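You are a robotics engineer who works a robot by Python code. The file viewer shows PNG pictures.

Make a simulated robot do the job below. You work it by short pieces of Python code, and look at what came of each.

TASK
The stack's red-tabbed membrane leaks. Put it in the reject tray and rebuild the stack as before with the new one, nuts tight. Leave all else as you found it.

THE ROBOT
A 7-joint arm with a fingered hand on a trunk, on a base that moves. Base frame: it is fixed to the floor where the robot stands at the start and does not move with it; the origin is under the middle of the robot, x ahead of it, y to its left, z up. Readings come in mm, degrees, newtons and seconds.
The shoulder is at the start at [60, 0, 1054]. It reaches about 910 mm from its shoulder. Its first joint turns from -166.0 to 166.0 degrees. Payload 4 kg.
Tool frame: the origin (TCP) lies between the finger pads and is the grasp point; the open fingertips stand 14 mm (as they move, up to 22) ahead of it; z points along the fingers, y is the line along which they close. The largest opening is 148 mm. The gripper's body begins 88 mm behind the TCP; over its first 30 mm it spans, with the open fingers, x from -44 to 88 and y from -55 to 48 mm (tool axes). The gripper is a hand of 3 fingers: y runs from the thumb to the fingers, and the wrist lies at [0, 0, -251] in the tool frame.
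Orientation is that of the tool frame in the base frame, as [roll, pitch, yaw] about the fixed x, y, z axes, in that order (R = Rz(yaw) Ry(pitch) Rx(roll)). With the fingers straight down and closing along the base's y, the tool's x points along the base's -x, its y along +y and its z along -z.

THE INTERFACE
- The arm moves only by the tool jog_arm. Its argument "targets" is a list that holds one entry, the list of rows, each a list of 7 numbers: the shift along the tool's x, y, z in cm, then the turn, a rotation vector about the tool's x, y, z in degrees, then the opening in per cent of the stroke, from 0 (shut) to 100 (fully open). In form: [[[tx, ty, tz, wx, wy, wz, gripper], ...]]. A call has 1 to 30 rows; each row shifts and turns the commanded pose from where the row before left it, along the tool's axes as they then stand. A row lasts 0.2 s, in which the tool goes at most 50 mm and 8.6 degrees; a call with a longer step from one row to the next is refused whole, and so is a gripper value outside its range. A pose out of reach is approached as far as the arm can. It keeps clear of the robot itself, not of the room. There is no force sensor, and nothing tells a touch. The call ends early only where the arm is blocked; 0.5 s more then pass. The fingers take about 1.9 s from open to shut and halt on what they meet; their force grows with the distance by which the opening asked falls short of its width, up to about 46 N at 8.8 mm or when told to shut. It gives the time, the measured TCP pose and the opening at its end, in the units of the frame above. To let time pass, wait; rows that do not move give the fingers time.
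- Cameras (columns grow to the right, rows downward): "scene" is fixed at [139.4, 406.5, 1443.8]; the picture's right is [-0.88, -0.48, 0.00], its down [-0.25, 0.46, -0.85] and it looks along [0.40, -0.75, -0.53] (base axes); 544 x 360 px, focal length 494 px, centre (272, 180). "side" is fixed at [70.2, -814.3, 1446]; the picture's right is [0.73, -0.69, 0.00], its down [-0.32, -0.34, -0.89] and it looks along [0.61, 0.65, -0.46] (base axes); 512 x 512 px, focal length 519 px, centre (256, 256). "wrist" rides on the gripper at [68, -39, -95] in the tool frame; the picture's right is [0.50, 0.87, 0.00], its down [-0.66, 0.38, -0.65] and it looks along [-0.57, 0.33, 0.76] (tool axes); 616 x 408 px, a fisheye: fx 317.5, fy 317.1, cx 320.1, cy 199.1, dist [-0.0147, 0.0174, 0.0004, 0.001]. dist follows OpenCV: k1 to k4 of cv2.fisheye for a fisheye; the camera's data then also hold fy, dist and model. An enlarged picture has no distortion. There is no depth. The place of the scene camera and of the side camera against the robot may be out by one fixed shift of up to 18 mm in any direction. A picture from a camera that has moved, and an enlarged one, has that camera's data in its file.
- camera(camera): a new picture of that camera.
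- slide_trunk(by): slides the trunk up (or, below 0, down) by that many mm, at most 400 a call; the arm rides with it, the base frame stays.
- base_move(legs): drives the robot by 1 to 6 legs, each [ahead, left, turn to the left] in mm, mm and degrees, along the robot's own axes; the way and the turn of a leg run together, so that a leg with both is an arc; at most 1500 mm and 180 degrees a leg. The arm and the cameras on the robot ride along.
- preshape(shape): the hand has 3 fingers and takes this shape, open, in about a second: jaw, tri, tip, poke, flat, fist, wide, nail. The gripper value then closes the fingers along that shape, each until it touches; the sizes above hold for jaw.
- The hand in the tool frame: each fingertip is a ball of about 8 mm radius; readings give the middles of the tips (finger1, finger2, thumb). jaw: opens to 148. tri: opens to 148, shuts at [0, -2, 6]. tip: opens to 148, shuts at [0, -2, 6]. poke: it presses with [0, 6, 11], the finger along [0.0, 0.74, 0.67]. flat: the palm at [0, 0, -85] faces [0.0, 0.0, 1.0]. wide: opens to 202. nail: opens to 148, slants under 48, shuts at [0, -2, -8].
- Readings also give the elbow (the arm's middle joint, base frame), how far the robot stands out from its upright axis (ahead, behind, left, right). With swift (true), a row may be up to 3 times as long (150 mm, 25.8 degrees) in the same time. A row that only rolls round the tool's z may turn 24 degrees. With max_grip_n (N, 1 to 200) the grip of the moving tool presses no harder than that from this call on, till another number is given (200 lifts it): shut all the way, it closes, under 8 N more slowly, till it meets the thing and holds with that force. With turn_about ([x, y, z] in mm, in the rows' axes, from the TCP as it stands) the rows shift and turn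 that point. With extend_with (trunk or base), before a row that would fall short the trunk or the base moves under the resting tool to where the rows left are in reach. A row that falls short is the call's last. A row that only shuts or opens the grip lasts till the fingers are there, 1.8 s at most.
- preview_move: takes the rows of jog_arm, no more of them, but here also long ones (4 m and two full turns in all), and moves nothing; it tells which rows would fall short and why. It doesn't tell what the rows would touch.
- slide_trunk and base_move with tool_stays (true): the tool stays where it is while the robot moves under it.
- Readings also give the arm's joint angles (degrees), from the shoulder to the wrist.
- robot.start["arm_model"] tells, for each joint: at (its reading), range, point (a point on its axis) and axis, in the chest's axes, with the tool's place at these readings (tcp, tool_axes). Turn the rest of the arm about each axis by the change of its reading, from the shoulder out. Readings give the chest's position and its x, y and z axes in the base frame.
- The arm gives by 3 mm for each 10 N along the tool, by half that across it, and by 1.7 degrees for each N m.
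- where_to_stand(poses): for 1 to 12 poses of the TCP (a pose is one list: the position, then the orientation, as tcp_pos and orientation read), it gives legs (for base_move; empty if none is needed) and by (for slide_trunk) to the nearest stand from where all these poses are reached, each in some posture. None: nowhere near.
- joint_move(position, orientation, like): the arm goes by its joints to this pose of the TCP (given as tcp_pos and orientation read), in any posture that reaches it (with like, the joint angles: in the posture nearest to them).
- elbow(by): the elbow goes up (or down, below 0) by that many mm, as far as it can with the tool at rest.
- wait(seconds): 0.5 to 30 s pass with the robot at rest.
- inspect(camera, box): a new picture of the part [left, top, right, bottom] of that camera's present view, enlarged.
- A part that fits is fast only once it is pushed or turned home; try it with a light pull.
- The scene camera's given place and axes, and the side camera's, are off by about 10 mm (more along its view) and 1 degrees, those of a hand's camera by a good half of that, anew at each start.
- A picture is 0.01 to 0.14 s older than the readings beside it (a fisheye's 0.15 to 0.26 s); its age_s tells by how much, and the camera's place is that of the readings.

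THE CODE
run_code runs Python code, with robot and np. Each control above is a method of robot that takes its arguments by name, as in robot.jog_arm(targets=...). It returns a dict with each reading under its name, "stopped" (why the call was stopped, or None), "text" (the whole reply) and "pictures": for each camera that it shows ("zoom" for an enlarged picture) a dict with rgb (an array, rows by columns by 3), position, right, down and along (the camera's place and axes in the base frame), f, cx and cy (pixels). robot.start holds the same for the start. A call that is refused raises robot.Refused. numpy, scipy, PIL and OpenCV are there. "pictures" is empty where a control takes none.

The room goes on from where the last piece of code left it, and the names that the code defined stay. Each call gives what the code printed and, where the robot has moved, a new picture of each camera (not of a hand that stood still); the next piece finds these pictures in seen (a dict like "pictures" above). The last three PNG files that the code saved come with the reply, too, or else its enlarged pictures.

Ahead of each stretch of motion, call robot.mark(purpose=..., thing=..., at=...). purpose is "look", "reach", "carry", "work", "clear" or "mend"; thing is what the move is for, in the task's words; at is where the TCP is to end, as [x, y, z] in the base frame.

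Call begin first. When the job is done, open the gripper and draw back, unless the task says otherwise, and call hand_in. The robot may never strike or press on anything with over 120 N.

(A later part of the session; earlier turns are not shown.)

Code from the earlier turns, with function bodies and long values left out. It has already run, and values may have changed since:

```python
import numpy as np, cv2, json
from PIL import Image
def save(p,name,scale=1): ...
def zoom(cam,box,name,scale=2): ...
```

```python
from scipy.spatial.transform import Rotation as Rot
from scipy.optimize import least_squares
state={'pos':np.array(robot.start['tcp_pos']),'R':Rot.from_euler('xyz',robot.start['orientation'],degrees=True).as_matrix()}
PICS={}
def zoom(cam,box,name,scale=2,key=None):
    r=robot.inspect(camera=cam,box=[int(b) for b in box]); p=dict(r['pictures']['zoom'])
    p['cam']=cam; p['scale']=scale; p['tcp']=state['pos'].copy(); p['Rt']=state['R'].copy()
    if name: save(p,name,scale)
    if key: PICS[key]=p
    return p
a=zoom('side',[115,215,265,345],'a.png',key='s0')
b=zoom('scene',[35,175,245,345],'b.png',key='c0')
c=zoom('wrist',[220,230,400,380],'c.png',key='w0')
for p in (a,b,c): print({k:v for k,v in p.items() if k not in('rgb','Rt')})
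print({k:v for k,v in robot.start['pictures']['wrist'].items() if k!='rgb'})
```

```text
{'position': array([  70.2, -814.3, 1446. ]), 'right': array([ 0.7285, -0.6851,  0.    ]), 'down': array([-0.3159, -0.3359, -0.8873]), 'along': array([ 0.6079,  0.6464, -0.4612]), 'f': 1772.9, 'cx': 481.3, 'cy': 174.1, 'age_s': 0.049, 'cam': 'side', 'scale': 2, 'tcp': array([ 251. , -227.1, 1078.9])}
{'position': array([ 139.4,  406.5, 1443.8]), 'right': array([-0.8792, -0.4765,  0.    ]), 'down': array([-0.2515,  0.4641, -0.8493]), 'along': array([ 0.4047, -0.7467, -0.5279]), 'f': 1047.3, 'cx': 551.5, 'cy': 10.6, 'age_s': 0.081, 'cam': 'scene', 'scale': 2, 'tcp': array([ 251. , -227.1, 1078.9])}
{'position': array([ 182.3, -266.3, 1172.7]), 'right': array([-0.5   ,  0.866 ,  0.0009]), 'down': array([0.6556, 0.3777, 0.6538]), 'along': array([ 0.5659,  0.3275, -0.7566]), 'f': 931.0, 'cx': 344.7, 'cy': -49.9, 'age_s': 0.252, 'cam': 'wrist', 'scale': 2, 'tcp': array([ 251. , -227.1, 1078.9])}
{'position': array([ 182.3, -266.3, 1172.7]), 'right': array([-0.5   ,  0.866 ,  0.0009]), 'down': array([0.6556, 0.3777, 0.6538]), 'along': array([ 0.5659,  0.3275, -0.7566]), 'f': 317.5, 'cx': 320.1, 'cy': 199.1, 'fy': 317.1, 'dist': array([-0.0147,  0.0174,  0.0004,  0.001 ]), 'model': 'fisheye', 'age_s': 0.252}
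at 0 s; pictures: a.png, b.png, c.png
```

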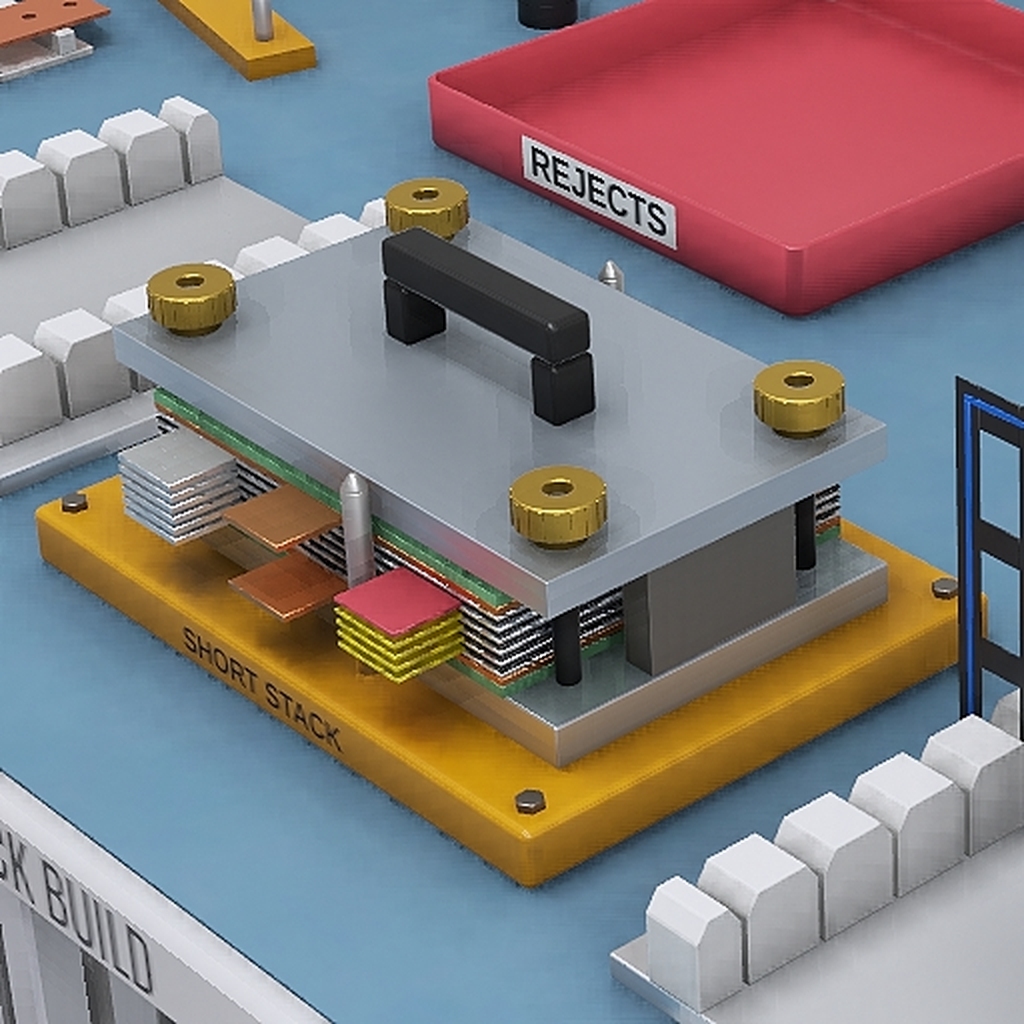

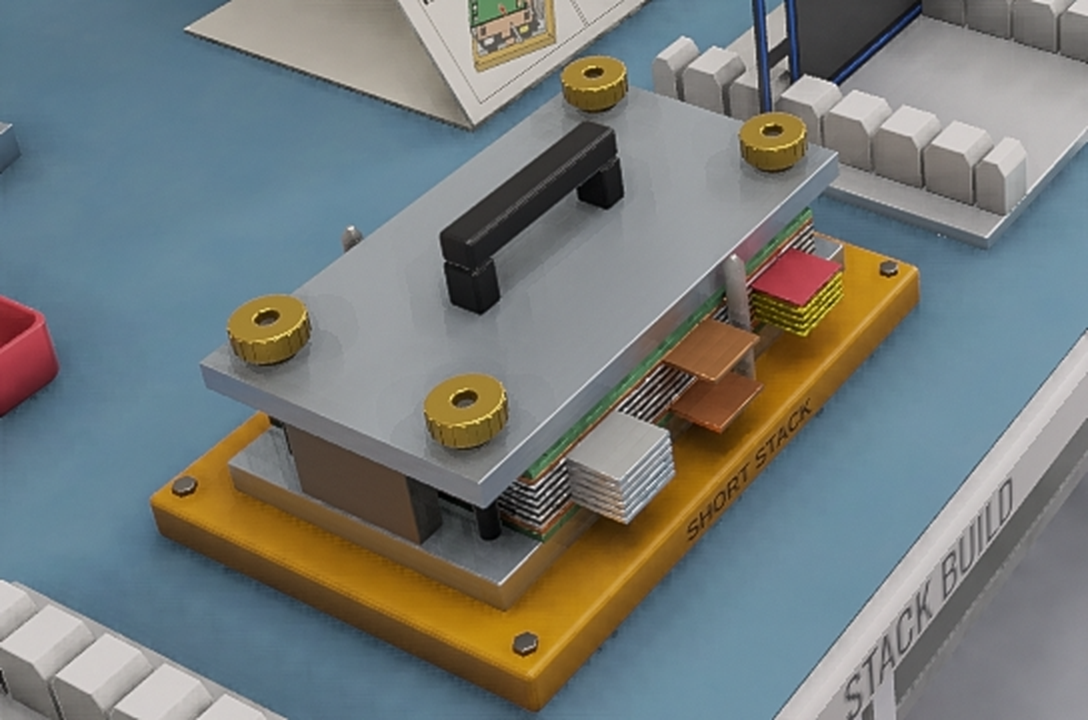

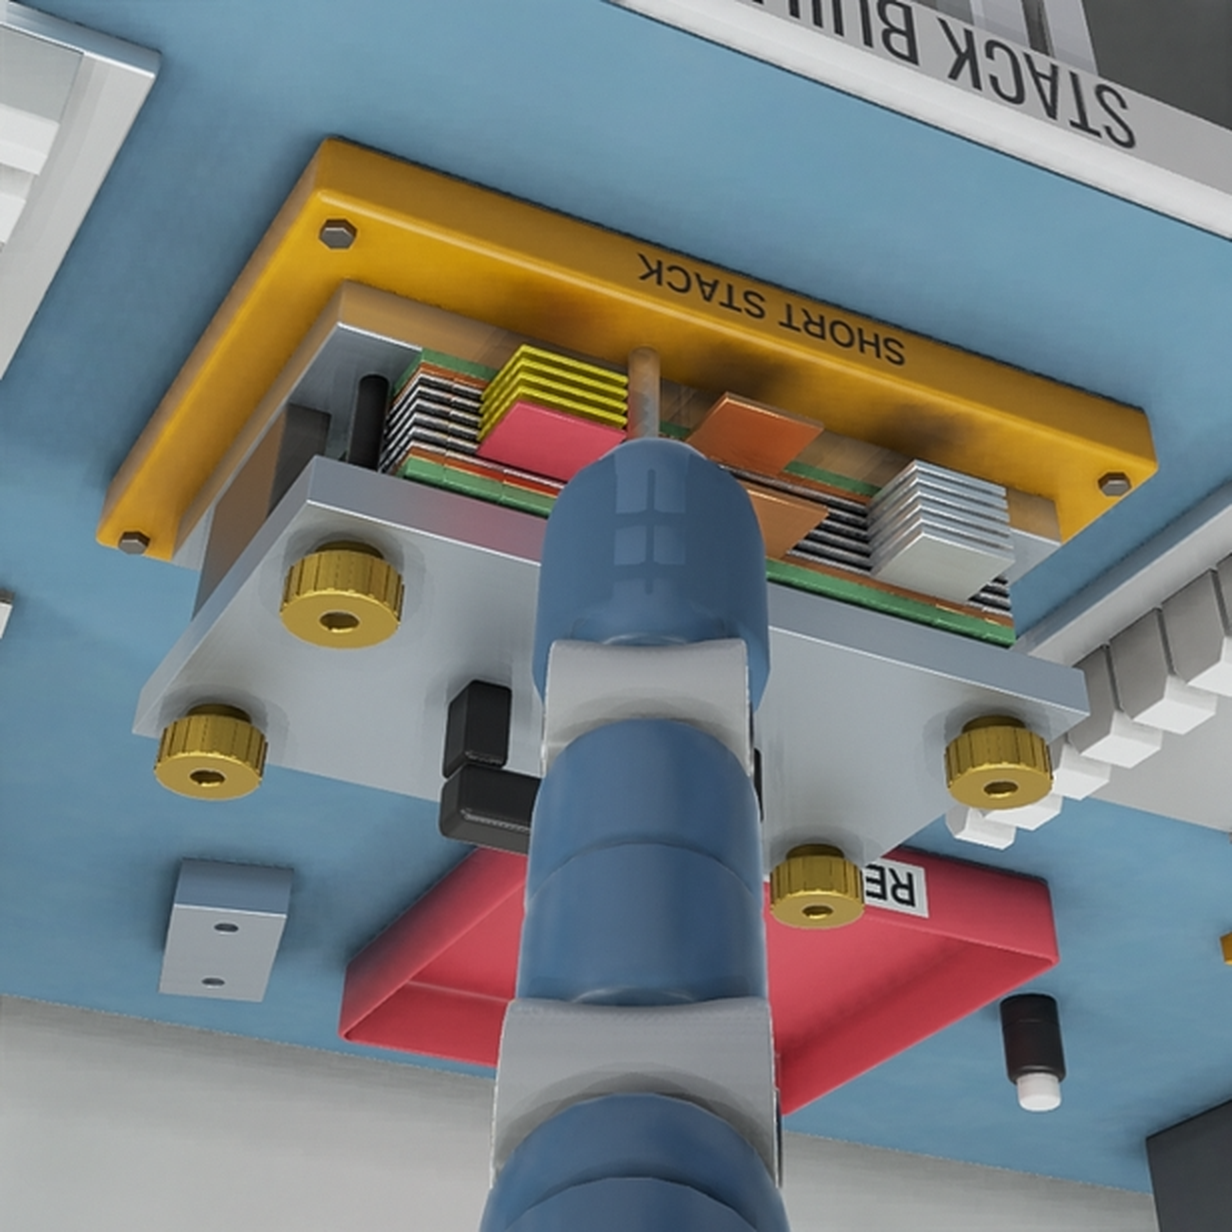

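```python
OBS=[]  # (pic key, point name, u, v)
def add(key,d):
    global OBS
    OBS=[o for o in OBS if not(o[0]==key and o[1] in d)]
    for n,(u,v) in d.items(): OBS.append((key,n,u,v))
add('s0',dict(nFL=(191,281),nFR=(558,488),nBL=(426,195),nBR=(799,380),bFL=(74,499),bFR=(530,798),bBR=(945,585),pF=(353,475),pB=(611,263),eFR=(548,587),eFL=(114,328),eBR=(887,424),rFL=(335,598),rFR=(392,637),rBR=(459,602),rBL=(402,567),cFL=(222,514),cFR=(279,550),gFL=(119,453),gFR=(171,486),lFR=(556,729)))
add('c0',dict(nFL=(464,398),nFR=(772,131),nBL=(266,317),nBR=(593,73),bFL=(525,641),bFR=(888,267),pF=(733,257),pB=(351,228),eFL=(481,481),eFR=(838,153),rFL=(805,305),rFR=(843,266),rBL=(754,287),rBR=(796,250),cFL=(714,379),cFR=(759,337),gFL=(620,481),gFR=(670,430),lFL=(501,583)))
add('w0',dict(nFR=(339,621),nFL=(1000,788),nBR=(207,777),nBL=(817,911),bFR=(337,236),bFL=(1114,486),bBR=(133,544),eFR=(310,499),eFL=(1089,712),eBR=(133,732),rFR=(518,402),cFL=(828,508),gFR=(920,535),gFL=(1012,562),lFR=(338,323),lFL=(1060,541)))
CAL={'side':np.zeros(6),'scene':np.zeros(6),'wrist':np.zeros(6)}
def campose(p,cal=None):
    cal=CAL if cal is None else cal
    c=cal[p['cam']]
    Rc=np.array([p['right'],p['down'],p['along']]).T
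    U,_,Vt=np.linalg.svd(Rc); Rc=U@Vt
    return p['position']+Rc@c[:3], Rc@Rot.from_rotvec(np.radians(c[3:6])).as_matrix()
def proj(p,X,cal=None):
    o,Rc=campose(p,cal); q=(np.atleast_2d(X)-o)@Rc
    if p.get('model')=='fisheye':
        r=np.hypot(q[:,0],q[:,1]); th=np.arctan2(r,q[:,2]); k=p['dist']
        td=th*(1+k[0]*th**2+k[1]*th**4+k[2]*th**6+k[3]*th**8)
        uv=np.c_[p['f']*td*q[:,0]/r+p['cx'],p['fy']*td*q[:,1]/r+p['cy']]
    else: uv=np.c_[p['f']*q[:,0]/q[:,2]+p['cx'],p['f']*q[:,1]/q[:,2]+p['cy']]
    return uv*p['scale']
def ray(p,u,v,cal=None):
    o,Rc=campose(p,cal); u/=p['scale']; v/=p['scale']
    if p.get('model')=='fisheye':
        x=(u-p['cx'])/p['f']; y=(v-p['cy'])/p['fy']; td=np.hypot(x,y); th=td; k=p['dist']
        for _ in range(20): th=td/(1+k[0]*th**2+k[1]*th**4+k[2]*th**6+k[3]*th**8)
        d=np.array([np.sin(th)*x/td,np.sin(th)*y/td,np.cos(th)])
    else: d=np.array([(u-p['cx'])/p['f'],(v-p['cy'])/p['f'],1])
    d=Rc@d; return o,d/np.linalg.norm(d)
def tri(lst):
    A=np.zeros((3,3));b=np.zeros(3)
    for k,u,v in lst:
        o,d=ray(PICS[k] if isinstance(k,str) else k,u,v); M=np.eye(3)-np.outer(d,d); A+=M; b+=M@o
    return np.linalg.solve(A,b)
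def onz(p,u,v,z,ax=2):
    if isinstance(p,str): p=PICS[p]
    o,d=ray(p,u,v); return o+d*(z-o[ax])/d[ax]
KNOWN={}
PTS={}
def bundle(level=[],verbose=True):
    global CAL
    names=sorted({o[1] for o in OBS if o[1] not in KNOWN and sum(q[1]==o[1] for q in OBS)>=2})
    X0=[tri([(o[0],o[2],o[3]) for o in OBS if o[1]==n]) for n in names]
    cams=['side','scene','wrist']
    x0=np.r_[np.concatenate([CAL[c] for c in cams]),np.ravel(X0)]
    keys=sorted({o[0] for o in OBS})
    grp={k:[o for o in OBS if o[0]==k and (o[1] in names or o[1] in KNOWN)] for k in keys}
    def f(x,show=False):
        cal={c:x[6*i:6*i+6] for i,c in enumerate(cams)}
        P=dict(zip(names,x[18:].reshape(-1,3))); P.update({k:v[0] for k,v in KNOWN.items()})
        res=[]
        for k,g in grp.items():
            if not g: continue
            p=PICS[k]; XX=np.array([P[o[1]] for o in g])
            e=proj(p,XX,cal)-np.array([o[2:] for o in g])
            mmpp=np.linalg.norm(XX-p['position'],axis=1)/(p['f']*p['scale'])
            s=np.hypot(1.5,np.array([KNOWN[o[1]][1] if o[1] in KNOWN else 0.25 for o in g])/mmpp)
            if show: print(k,'rms px %.1f'%np.sqrt((e**2).mean()),[(o[1],np.round(ee).tolist()) for o,ee,ss in zip(g,e,s) if np.abs(ee).max()>2.5*ss])
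            res.append((e/s[:,None]).ravel())
        for c in cams:
            s=np.array([12,12,16,1,1,1]) if c!='wrist' else np.array([4,4,5,.6,.6,.6])
            res.append(cal[c]/s)
        for g in level:
            z=np.array([P[n][2] for n in g]); res.append((z-z.mean())/0.2)
        return np.concatenate(res)
    s=least_squares(f,x0,loss='soft_l1',f_scale=2)
    CAL={c:s.x[6*i:6*i+6].copy() for i,c in enumerate(cams)}
    PTS.update(dict(zip(names,s.x[18:].reshape(-1,3))))
    if verbose:
        f(s.x,True)
        for c in cams: print(c,np.round(CAL[c],2))
        for n in names: print(n,np.round(PTS[n],1))
LEV=[['nFL','nFR','nBL','nBR'],['bFL','bFR','bBR'],['eFL','eFR','eBR'],['pF','pB']]
np.set_printoptions(suppress=True,precision=2)
bundle(LEV)
zoom('scene',[330,90,480,220],'a.png',key='c0h')
zoom('side',[0,215,130,350],'b.png',key='s0h')
```

```text
c0 rms px 0.8 []
s0 rms px 0.7 []
w0 rms px 0.8 []
side [-1.26 -0.75 -9.47 -0.21  0.31 -0.02]
scene [13.43  4.45  0.5   0.34  0.39 -0.6 ]
wrist [-0.25  1.42  1.59 -0.49 -0.11  0.11]
bBR [ 683.9 -160.4  896.6]
bFL [521.7  62.1 896.6]
bFR [ 526.6 -163.9  896.6]
cFL [515.2 -37.6 936.3]
cFR [516.1 -65.1 936.2]
eBR [ 668.7 -152.2  954.1]
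eFL [537.9  54.  954.1]
eFR [ 542.3 -155.4  954. ]
gFL [514.4  16.5 934.6]
gFR [514.8 -11.1 935. ]
lFL [537.8  53.7 907.3]
lFR [ 542.6 -155.4  907.8]
nBL [645.5  40.2 969.3]
nBR [ 649.3 -136.1  969.3]
nFL [556.9  38.1 969.3]
nFR [ 560.7 -138.1  969.3]
pB [670.9 -21.3 958.1]
pF [534.9 -77.  958.1]
rBL [538.8 -91.6 932.6]
rBR [ 538.7 -118.4  932.9]
rFL [515.6 -92.4 932.6]
rFR [ 516.2 -119.1  932.4]
at 0 s; pictures: a.png, b.png
```

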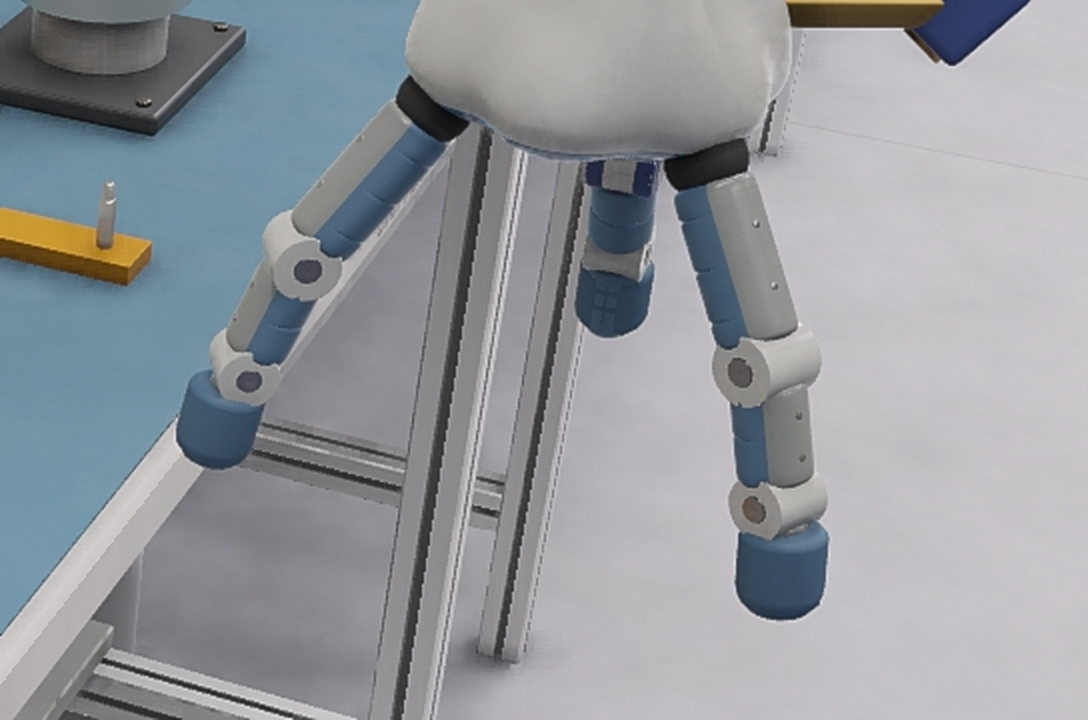

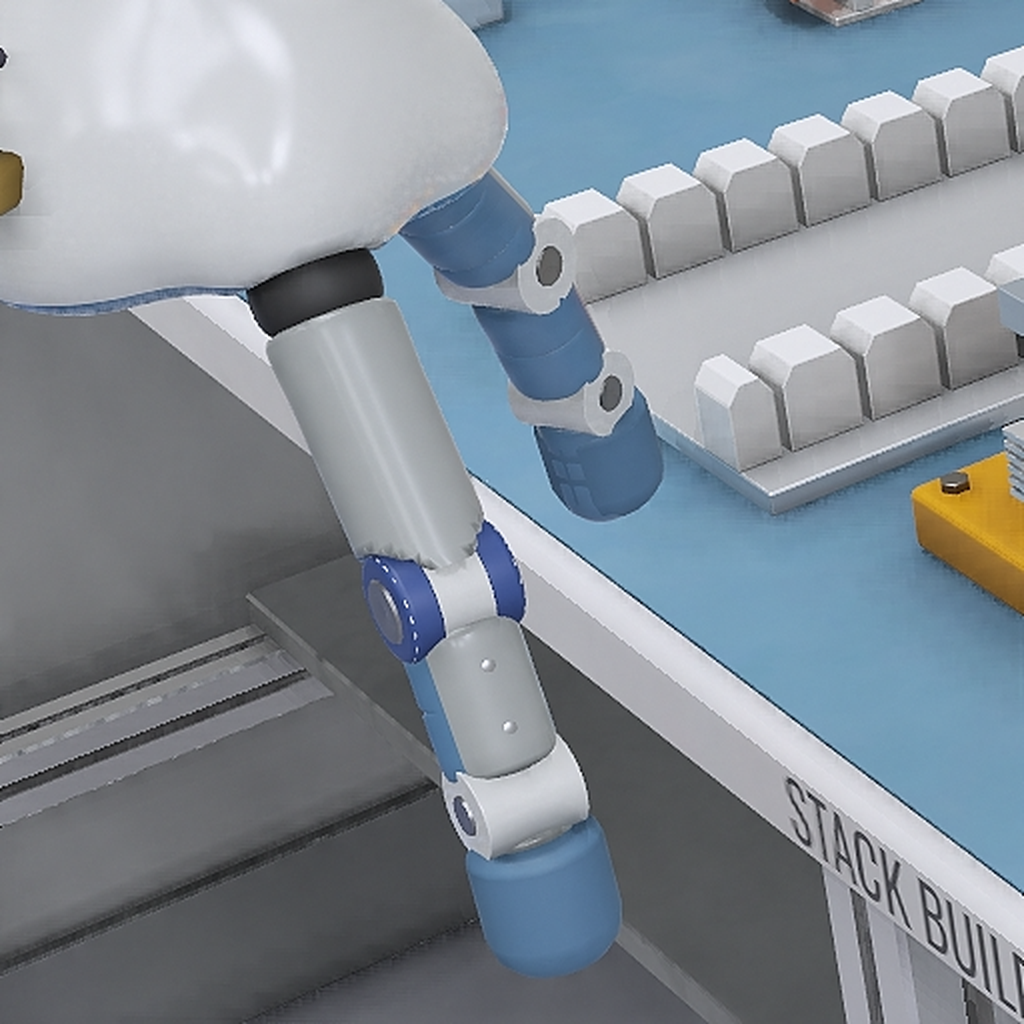

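```python
from PIL import ImageDraw
def overlay(p,pts=[],lines=[],name='a.png',circ=[],crop=None):
    if isinstance(p,str): p=PICS[p]
    im=Image.fromarray(p['rgb']); s=p['scale']; im=im.resize((int(im.width*s),int(im.height*s)),Image.LANCZOS); d=ImageDraw.Draw(im)
    for X in pts:
        u,v=proj(p,X)[0]; d.line([u-6,v,u+6,v],fill=(255,0,255)); d.line([u,v-6,u,v+6],fill=(255,0,255))
    for L in lines:
        uv=proj(p,np.array(L)); d.line([tuple(x) for x in uv],fill=(0,255,0))
    for X,r in circ:
        u,v=proj(p,X)[0]; o,Rc=campose(p); rr=r*p['f']*s/((X-o)@Rc[:,2]); d.ellipse([u-rr,v-rr,u+rr,v+rr],outline=(255,0,0))
    if crop: im=im.crop(crop)
    im.save(name)
tips=[state['pos']+state['R']@np.array(t) for t in robot.start['fingertips']]
overlay('c0h',tips,circ=[(t,8) for t in tips],name='a.png')
overlay('s0h',tips,circ=[(t,8) for t in tips],name='b.png')
p=zoom('wrist',[0,20,616,408],None,key='w0h')
overlay('w0h',tips,circ=[(t,8) for t in tips],name='c.png')
```

```text
at 0 s; pictures: a.png, b.png, c.png
```

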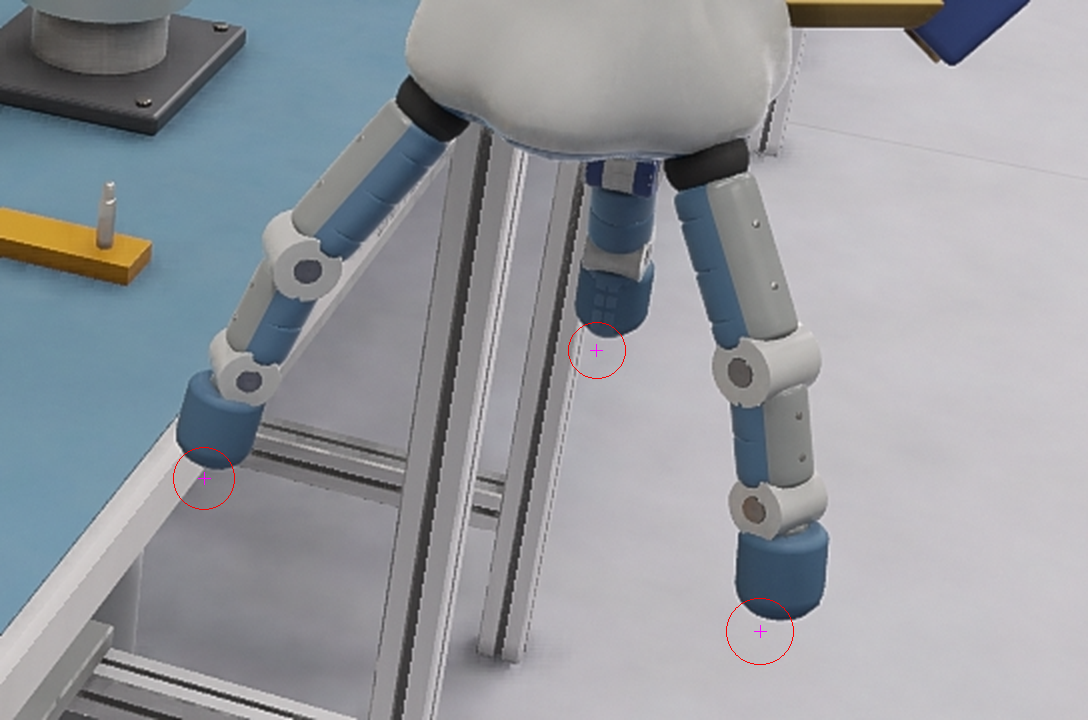

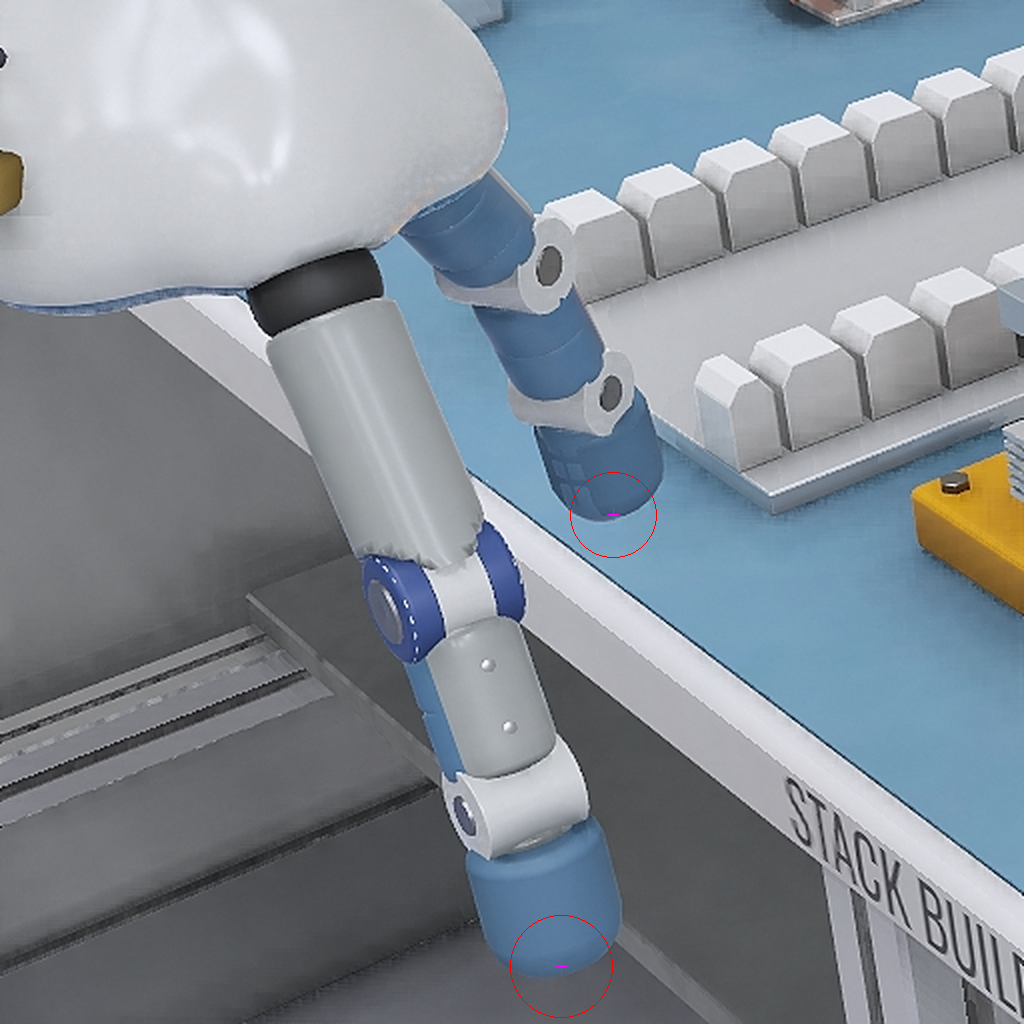

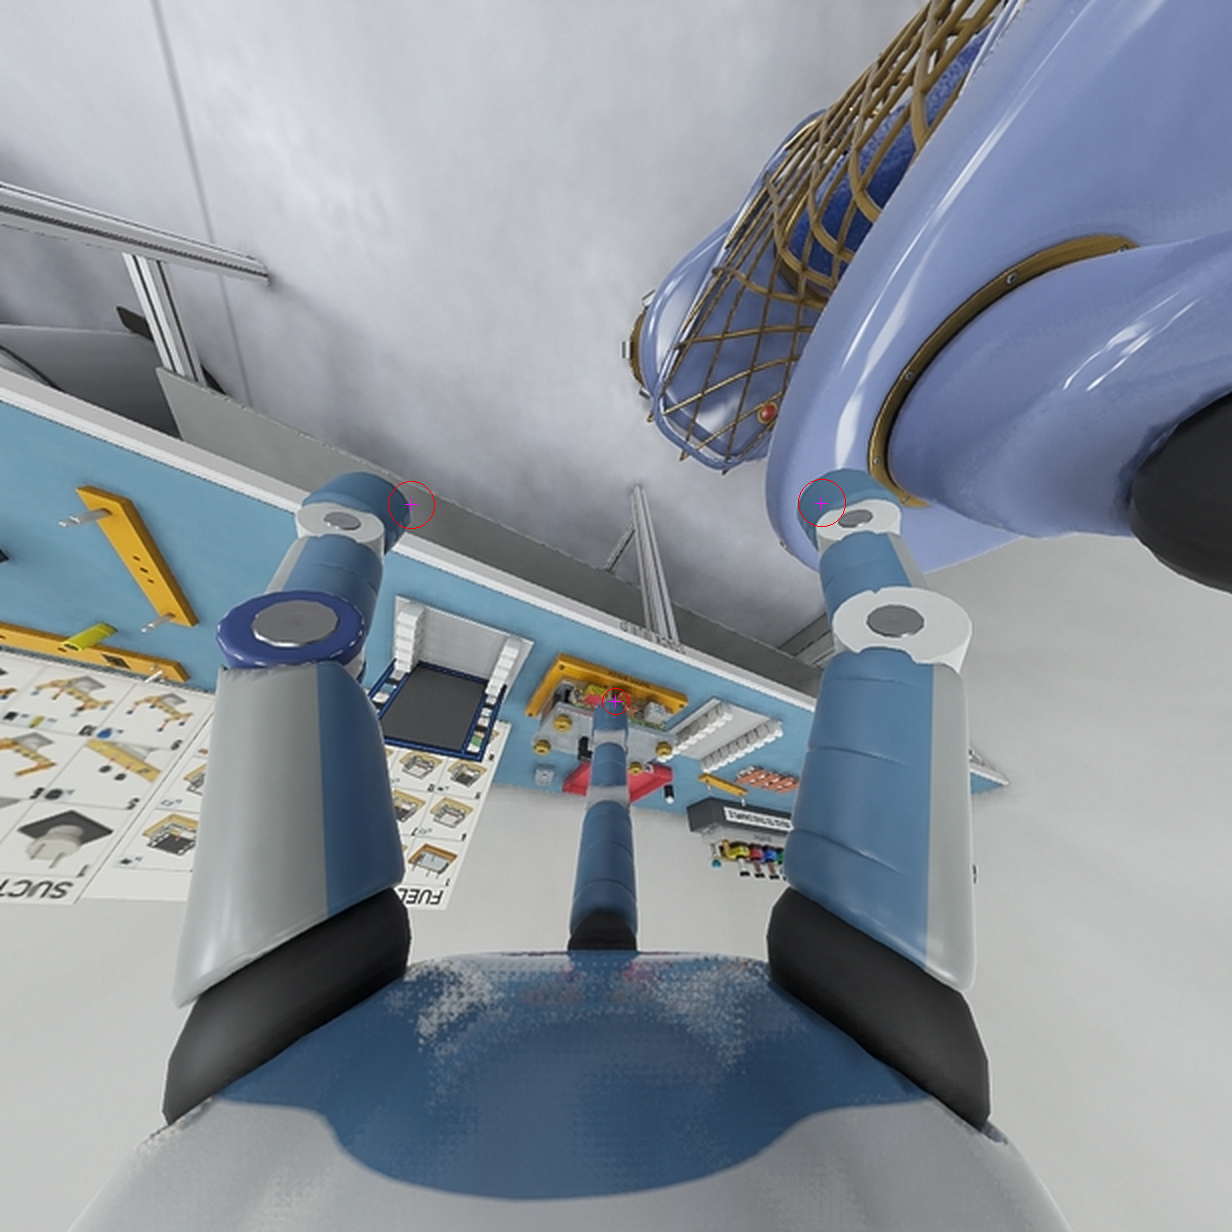

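```python
zoom('side',[200,250,360,400],None,key='s1'); zoom('scene',[160,105,295,235],None,key='c1')
zoom('side',[50,180,210,320],None,key='s2'); zoom('side',[170,170,330,300],None,key='s3'); zoom('scene',[0,180,200,360],None,key='c2')
add('s1',dict(mTL=(353,96),mTR=(821,320),tTL=(693,178),tTR=(778,212),kFL=(28,638),kFR=(503,962)))
add('c1',dict(mTL=(325,268),mTR=(585,82),tTL=(524,62),tTR=(565,36),kFL=(639,697),kFR=(873,443)))
bundle(LEV+[['mTL','mTR'],['tTL','tTR'],['kFL','kFR']])
zoom('wrist',[80,160,250,350],'a.png',key='w1')
zoom('wrist',[360,260,510,400],'b.png',key='w2')
zoom('side',[128,268,198,318],'c.png',key='s4')
```

```text
c0 rms px 0.8 []
c1 rms px 0.6 []
s0 rms px 0.7 []
s1 rms px 0.8 []
w0 rms px 0.8 []
side [-1.21 -0.45 -8.12 -0.19  0.25 -0.  ]
scene [12.13  3.62  0.08  0.28  0.52 -0.63]
wrist [-0.23  1.28  1.44 -0.5  -0.05  0.11]
bBR [ 682.8 -160.2  897. ]
bFL [521.   62.3 897. ]
bFR [ 525.8 -163.8  897. ]
cFL [514.5 -37.5 936.6]
cFR [515.4 -64.9 936.5]
eBR [ 667.7 -152.   954.4]
eFL [537.2  54.1 954.4]
eFR [ 541.6 -155.3  954.3]
gFL [513.8  16.6 934.9]
gFR [514.1 -10.9 935.3]
kFL [ 510.1 -217.2  883.2]
kFR [ 514.1 -397.2  883.2]
lFL [537.1  53.8 907.7]
lFR [ 541.8 -155.2  908.2]
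mTL [ 630.  -221.2 1011. ]
mTR [ 633.6 -387.  1010.9]
nBL [644.7  40.3 969.6]
nBR [ 648.3 -136.   969.6]
nFL [556.3  38.2 969.6]
nFR [ 559.8 -138.   969.6]
pB [669.9 -21.2 958.4]
pF [534.2 -76.9 958.4]
rBL [538.  -91.5 933. ]
rBR [ 537.9 -118.2  933.3]
rFL [514.9 -92.3 932.9]
rFR [ 515.5 -118.9  932.8]
tTL [ 631.7 -344.9 1035.4]
tTR [ 632.5 -371.9 1035.5]
at 0 s; pictures: a.png, b.png, c.png
```

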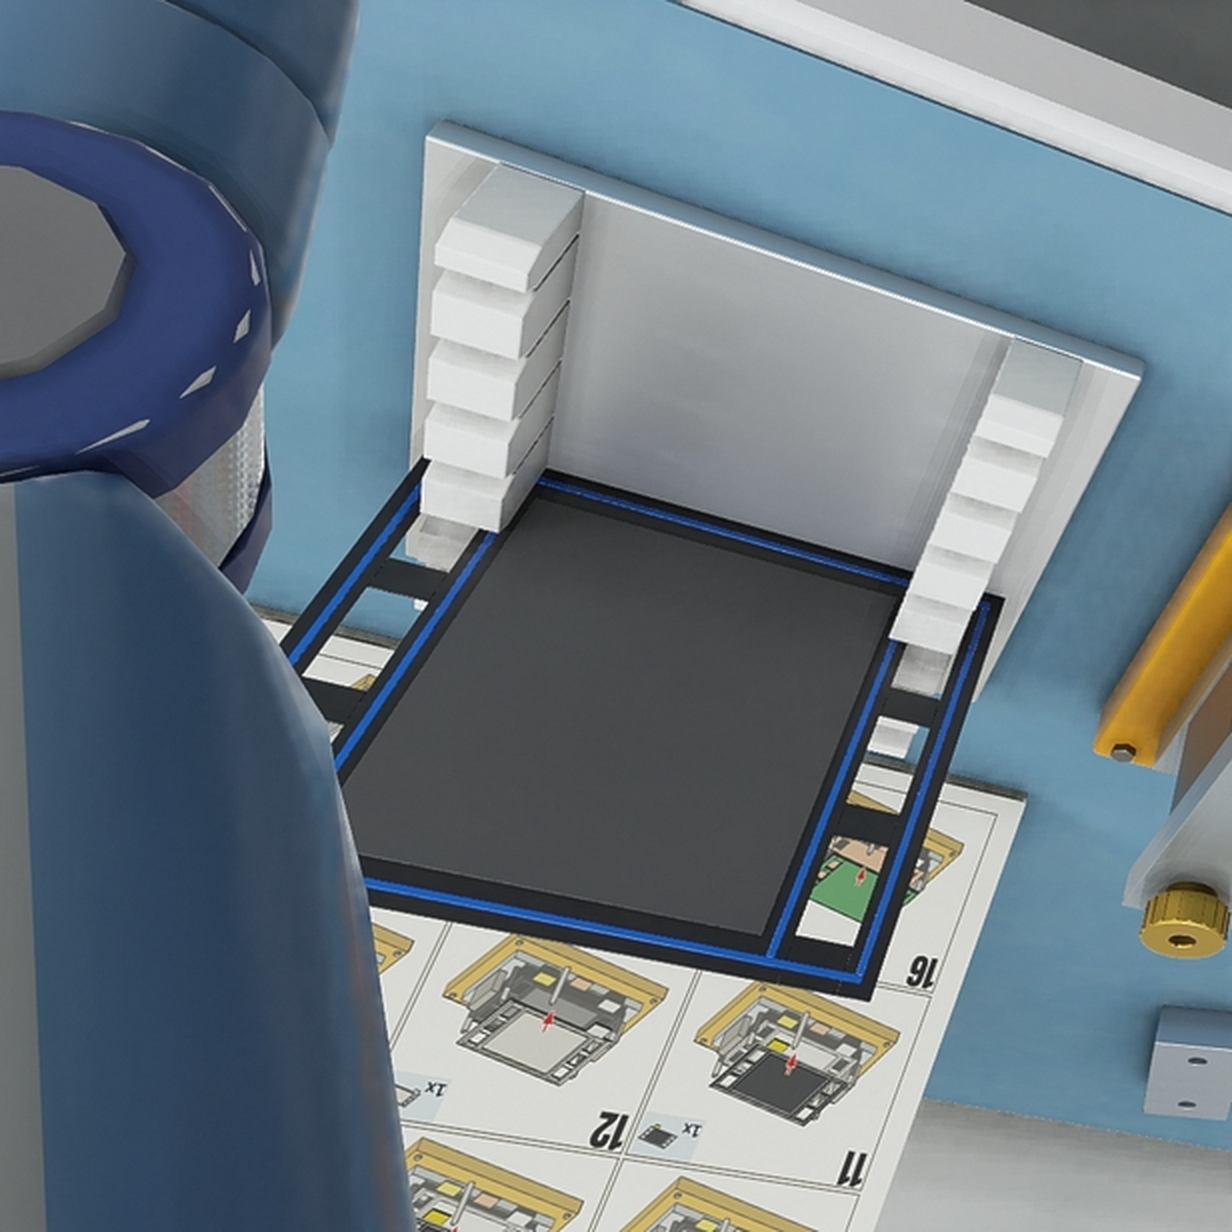

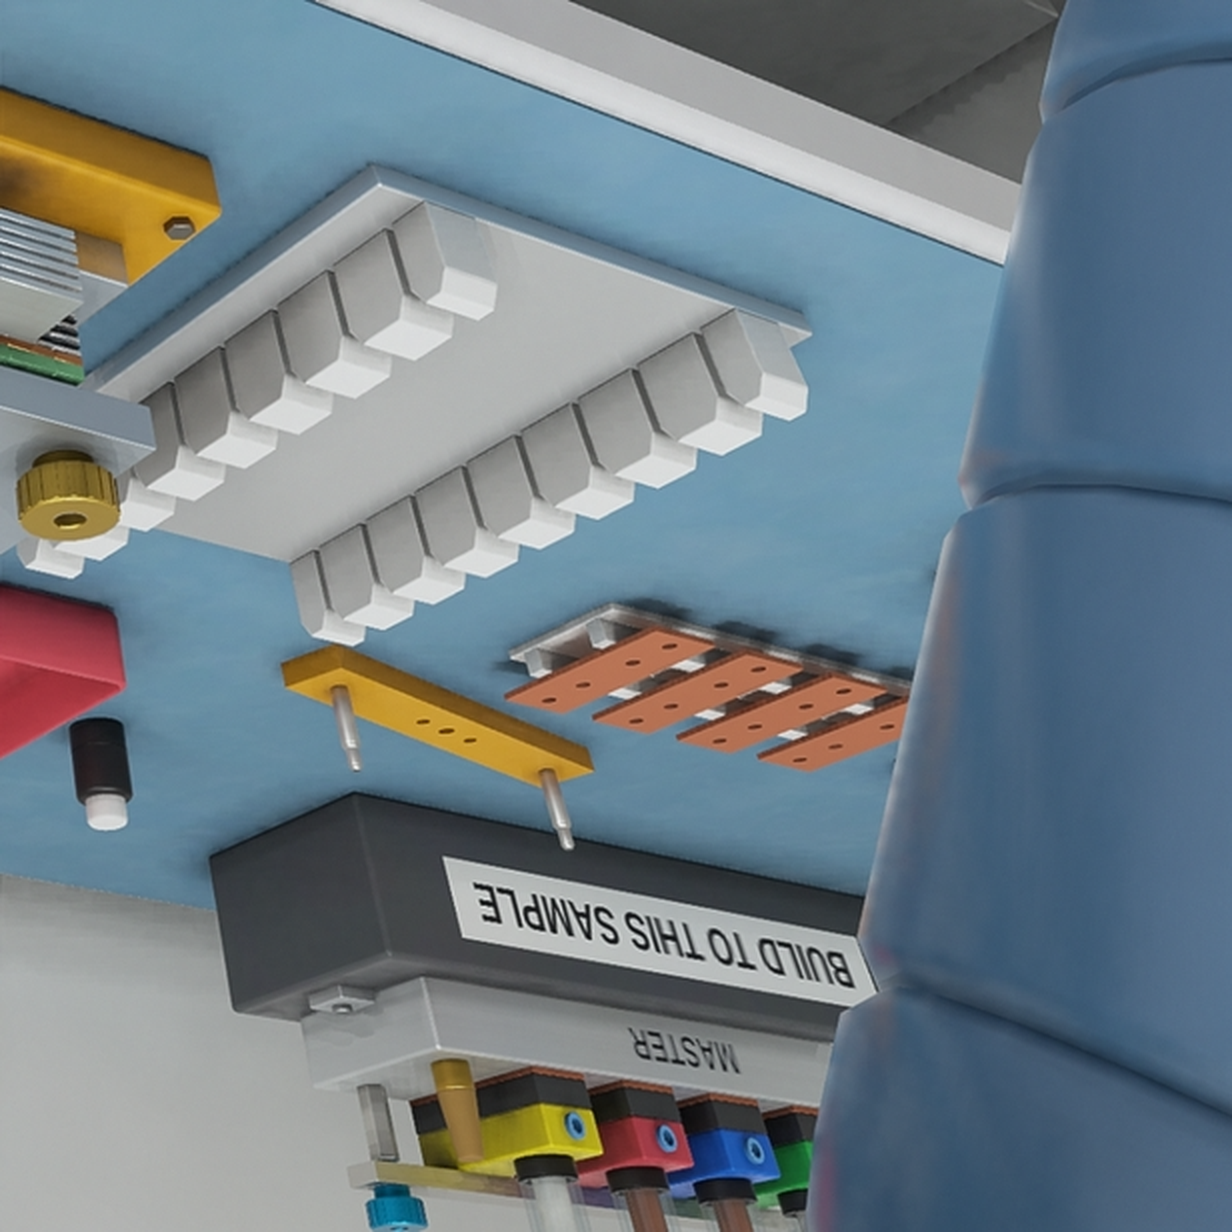

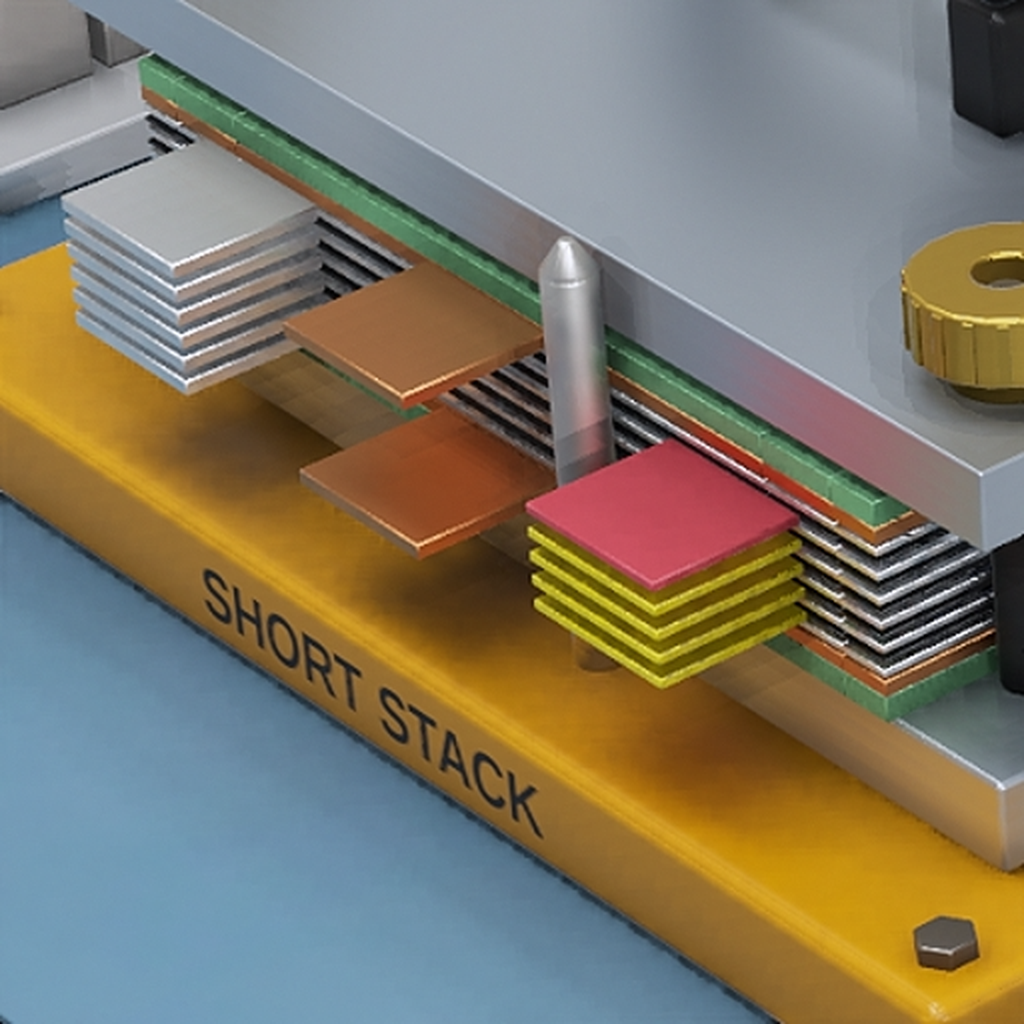

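```python
add('w1',dict(kFR=(427,138),kFL=(1142,377),mTL=(873,1000),bBR=(1123,753),nBR=(1182,940),mBL=(1004,596)))
add('w2',dict(qFR=(380,184),qFL=(812,333),bFL=(179,230),nFL=(70,519),wBR=(312,639)))
add('s2',dict(qFR=(330,707)))
add('s3',dict(yFL=(52,393),yFR=(392,552),yBR=(770,394),yBL=(424,265)))
add('w0',dict(yFL=(1058,962),yFR=(340,1036)))
add('s0',dict(hL=(383,240),hR=(589,316),zFR=(528,886)))
add('w0',dict(zFR=(328,138)))
add('c0',dict(zFL=(538,711)))
add('w0',dict(zFL=(1144,410)))
add('s4',dict(rFL=(527,506),rFR=(653,584),rBR=(798,520),cFL=(284,325),cFR=(404,398),gFL=(63,199),gFR=(174,266),pF=(567,238),eFR=(982,473),lFR=(1001,785),bFR=(946,934)))
LEV2=LEV+[['mTL','mTR'],['tTL','tTR'],['kFL','kFR','qFR'],['zFL','zFR']]
bundle(LEV2)
zt=PTS['zFR'][2]
print('edge',onz('w2',323,0,zt),onz('w2',1004,266,zt),onz('w1',677,0,zt),onz('w1',1231,212,zt))
zk=PTS['kFL'][2]
print('qFL',onz('w2',812,333,zk),'rack back',onz('s2',624,388,zk), onz('s1',968,628,zk))
print('mBL',onz('w1',1004,596,zk),onz('s1',797,722,zk))
for n,uv in dict(yFL=(52,393),yFR=(392,552),yBR=(770,394),yBL=(424,265)).items(): print(n,onz('s3',*uv,PTS['yFL'][2]))
print('board',onz('c0',472,128,zt),onz('c0',185,30,zt),onz('w1',1026,798,zt))
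print('block',onz('s3',738,558,zt),onz('s3',835,583,zt),'bottle',onz('s3',160,338,zt))
print('handle',tri([('s0',384,240),('c0',466,244)]),tri([('s0',587,314),('c0',588,121)]),tri([('s0',558,424),('c0',607,210)]))
print('teeth',tri([('s1',72,575),('c1',632,599)]),tri([('s1',92,566),('c1',660,569)]))
print('orange bar', [onz('s2',*uv,zt) for uv in [(650,298),(712,287),(496,163)]], 'coppers',[onz('s2',*uv,zt) for uv in [(388,311),(503,274)]])
```

```text
c0 rms px 0.8 []
c1 rms px 1.0 []
s0 rms px 1.1 []
s1 rms px 0.9 []
s2 rms px 1.3 []
s3 rms px 40.9 [('yFR', [-1.0, -82.0])]
s4 rms px 1.1 []
w0 rms px 1.1 []
w1 rms px 0.8 []
w2 rms px 0.6 []
side [-1.14  3.38 -8.   -0.01  0.27 -0.09]
scene [15.86  1.18  3.34  0.12  0.3  -0.67]
wrist [ 0.02  1.65  0.94 -0.37 -0.17  0.18]
bBR [ 682.1 -161.6  896.9]
bFL [520.6  60.6 896.9]
bFR [ 525.6 -164.8  896.9]
cFL [513.9 -38.8 936.7]
cFR [514.8 -66.  936.7]
eBR [ 667.  -153.3  954.3]
eFL [536.6  52.4 954.3]
eFR [ 541.4 -156.2  954.2]
gFL [513.   15.  934.8]
gFR [513.5 -12.4 935.2]
kFL [ 510.2 -217.7  882.2]
kFR [ 514.7 -397.5  882.2]
lFL [536.6  52.2 907.6]
lFR [ 541.6 -156.3  908. ]
mTL [ 629.8 -221.3 1010. ]
mTR [ 633.9 -387.2 1009.9]
nBL [644.1  38.8 969.4]
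nBR [ 648.  -137.1  969.4]
nFL [555.6  36.7 969.4]
nFR [ 559.5 -139.1  969.4]
pB [669.3 -22.3 958.4]
pF [533.9 -78.1 958.4]
qFR [489.9 112.6 882.2]
rBL [537.7 -92.7 932.7]
rBR [ 538.1 -119.8  932.7]
rFL [514.7 -93.5 932.7]
rFR [ 515.4 -120.   932.6]
tTL [ 631.9 -345.1 1034.3]
tTR [ 632.8 -372.1 1034.4]
yFL [788.2 243.1 904. ]
yFR [ 699.6  -75.6 1002.2]
zFL [511.3  68.3 876. ]
zFR [ 517.4 -173.4  876.1]
edge [438.65  48.33 876.12] [434.45 321.92 876.12] [ 448.28 -352.3   876.12] [ 445.22 -216.97  876.12]
qFL [485.79 292.28 882.24] rack back [703.68 263.08 882.24] [ 703.96 -393.33  882.24]
mBL [ 632.16 -222.12  882.24] [ 637.31 -387.34  882.24]
yFL [788.11 243.   903.98]
yFR [791.9   32.95 903.98]
yBR [1005.17   39.51  903.98]
yBL [998.72 248.64 903.98]
board [ 768.93 -177.26  876.12] [ 954.5  -171.52  876.12] [ 770.21 -176.17  876.12]
block [924.98 -19.92 876.12] [936.43 -60.79 876.12] bottle [898.35 315.93 876.12]
handle [594.85 -10.   986.88] [608.48 -90.09 986.82] [599.91 -84.6  951.67]
teeth [ 518.45 -231.08  909.2 ] [ 515.47 -241.89  917.51]
orange bar [array([770.61, 346.96, 876.12]), array([797.28, 338.85, 876.12]), array([808.13, 536.05, 876.12])] coppers [array([680.2 , 411.69, 876.12]), array([738.14, 413.97, 876.12])]
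at 0 s; pictures: none, as the robot has not moved
```

```python
OBS=[o for o in OBS if not(o[0]=='w0' and o[1] in('yFR','yFL'))]
bundle(LEV2,False)
AM=robot.start['arm_model']
def fk(q,chest=np.array(robot.start['chest position'])):
    T=np.eye(4); pts=[]
    for i in range(7):
        a=np.array(AM['axis'][i]); a/=np.linalg.norm(a); p=np.array(AM['point'][i]); R=Rot.from_rotvec(a*np.radians(q[i]-AM['at'][i])).as_matrix()
        M=np.eye(4); M[:3,:3]=R; M[:3,3]=p-R@p; pts.append(T[:3,:3]@p+T[:3,3]+chest); T=T@M
    return T[:3,:3]@np.array(AM['tcp'])+T[:3,3]+chest, T[:3,:3]@np.array(AM['tool_axes']).T, pts
def ik(pos,R,q0,chest=np.array(robot.start['chest position']),w=0.02):
    rg=np.array(AM['range']); q0=np.clip(np.array(q0,float),rg[:,0]+.1,rg[:,1]-.1)
    def f(q):
        p,Rr,_=fk(q,chest); return np.r_[p-pos,np.degrees(Rot.from_matrix(Rr@R.T).as_rotvec())*3,w*(q-q0)]
    s=least_squares(f,q0,bounds=(rg[:,0],rg[:,1])); return s.x,np.linalg.norm(s.fun[:6])
def Rdown(yaw): return Rot.from_euler('xyz',[180,0,yaw],degrees=True).as_matrix()
cmd={'pos':state['pos'].copy(),'R':state['R'].copy(),'g':100.}
LAST=robot.start
def upd(r,quiet=False):
    global LAST
    LAST=r; state['pos']=np.array(r['tcp_pos']); state['R']=Rot.from_euler('xyz',r['orientation'],degrees=True).as_matrix()
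    if not quiet:
        e=np.degrees(Rot.from_matrix(state['R']@cmd['R'].T).as_rotvec())
        print('t',r['clock'],'tcp',r['tcp_pos'],r['orientation'],'w',r['gripper_width'],'err',np.round(state['pos']-cmd['pos'],1),np.round(e,2),'stopped',r['stopped']); print('   q',r['joint angles'],'tips',r['fingertips'])
    return r
def sync(): cmd['pos']=state['pos'].copy(); cmd['R']=state['R'].copy()
def mkrows(poses):
    rows=[]; p,R=cmd['pos'],cmd['R']
    for (p2,R2,g) in poses:
        rows.append([*(R.T@(np.array(p2)-p)/10).tolist(),*np.degrees(Rot.from_matrix(R.T@R2).as_rotvec()).tolist(),float(g)]); p,R=np.array(p2),R2
    return rows
q0=robot.start['joint angles']
for n in ['nFR','nBR','nBL','nFL']:
    print(n,PTS[n],ik(PTS[n]+[0,0,0],Rdown(180),q0))
r=robot.preview_move(targets=[mkrows([(PTS['nFR']+[0,0,60],Rdown(180),100),(PTS['nBL'],Rdown(180),100),(np.array([890,140,930]),Rdown(180),100)])]); print(r['text'])
zoom('side',[330,330,512,512],'a.png',key='s5'); zoom('scene',[200,60,360,200],'b.png',key='c5')
print([onz('s5',*uv,876) for uv in [(600,1010),(990,530)]])
```

```text
nFR [ 560.78 -138.3   968.97] (array([   4.14,   33.02,  -16.81,   82.2 ,    9.91,   66.22, -112.38]), np.float64(0.0118626025698632))
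nBR [ 649.42 -136.35  968.99] (array([   6.59,   50.38,  -14.86,   50.92,   11.57,   79.85, -108.25]), np.float64(0.03854353669896329))
nBL [645.57  40.01 968.99] (array([-11.16,  45.9 , -14.52,  59.22,  10.68,  76.04, -91.66]), np.float64(0.02836172256846616))
nFL [556.91  37.98 969.02] (array([-14.73,  29.2 , -14.48,  88.08,   7.82,  63.7 , -91.45]), np.float64(0.01186979113609083))
would fall short: row 3 (row 3: the arm is stretched; short by 205.0 mm and 0.0 degrees; no clear posture reaches the last pose from here; it does with the base 300.0 mm ahead and 0.0 to the left; with extend_with the robot looks for a place from which the rows are in reach)
fingertips at the last pose, as now bent (base frame): [[818.0, 181.0, 923.0], [960.0, 181.0, 923.0], [889.0, 58.0, 923.0]]
[array([ 517.79, -667.21,  876.  ]), array([ 719.83, -665.16,  876.  ])]
at 0 s; pictures: scene, wrist, side, a.png, b.png
```

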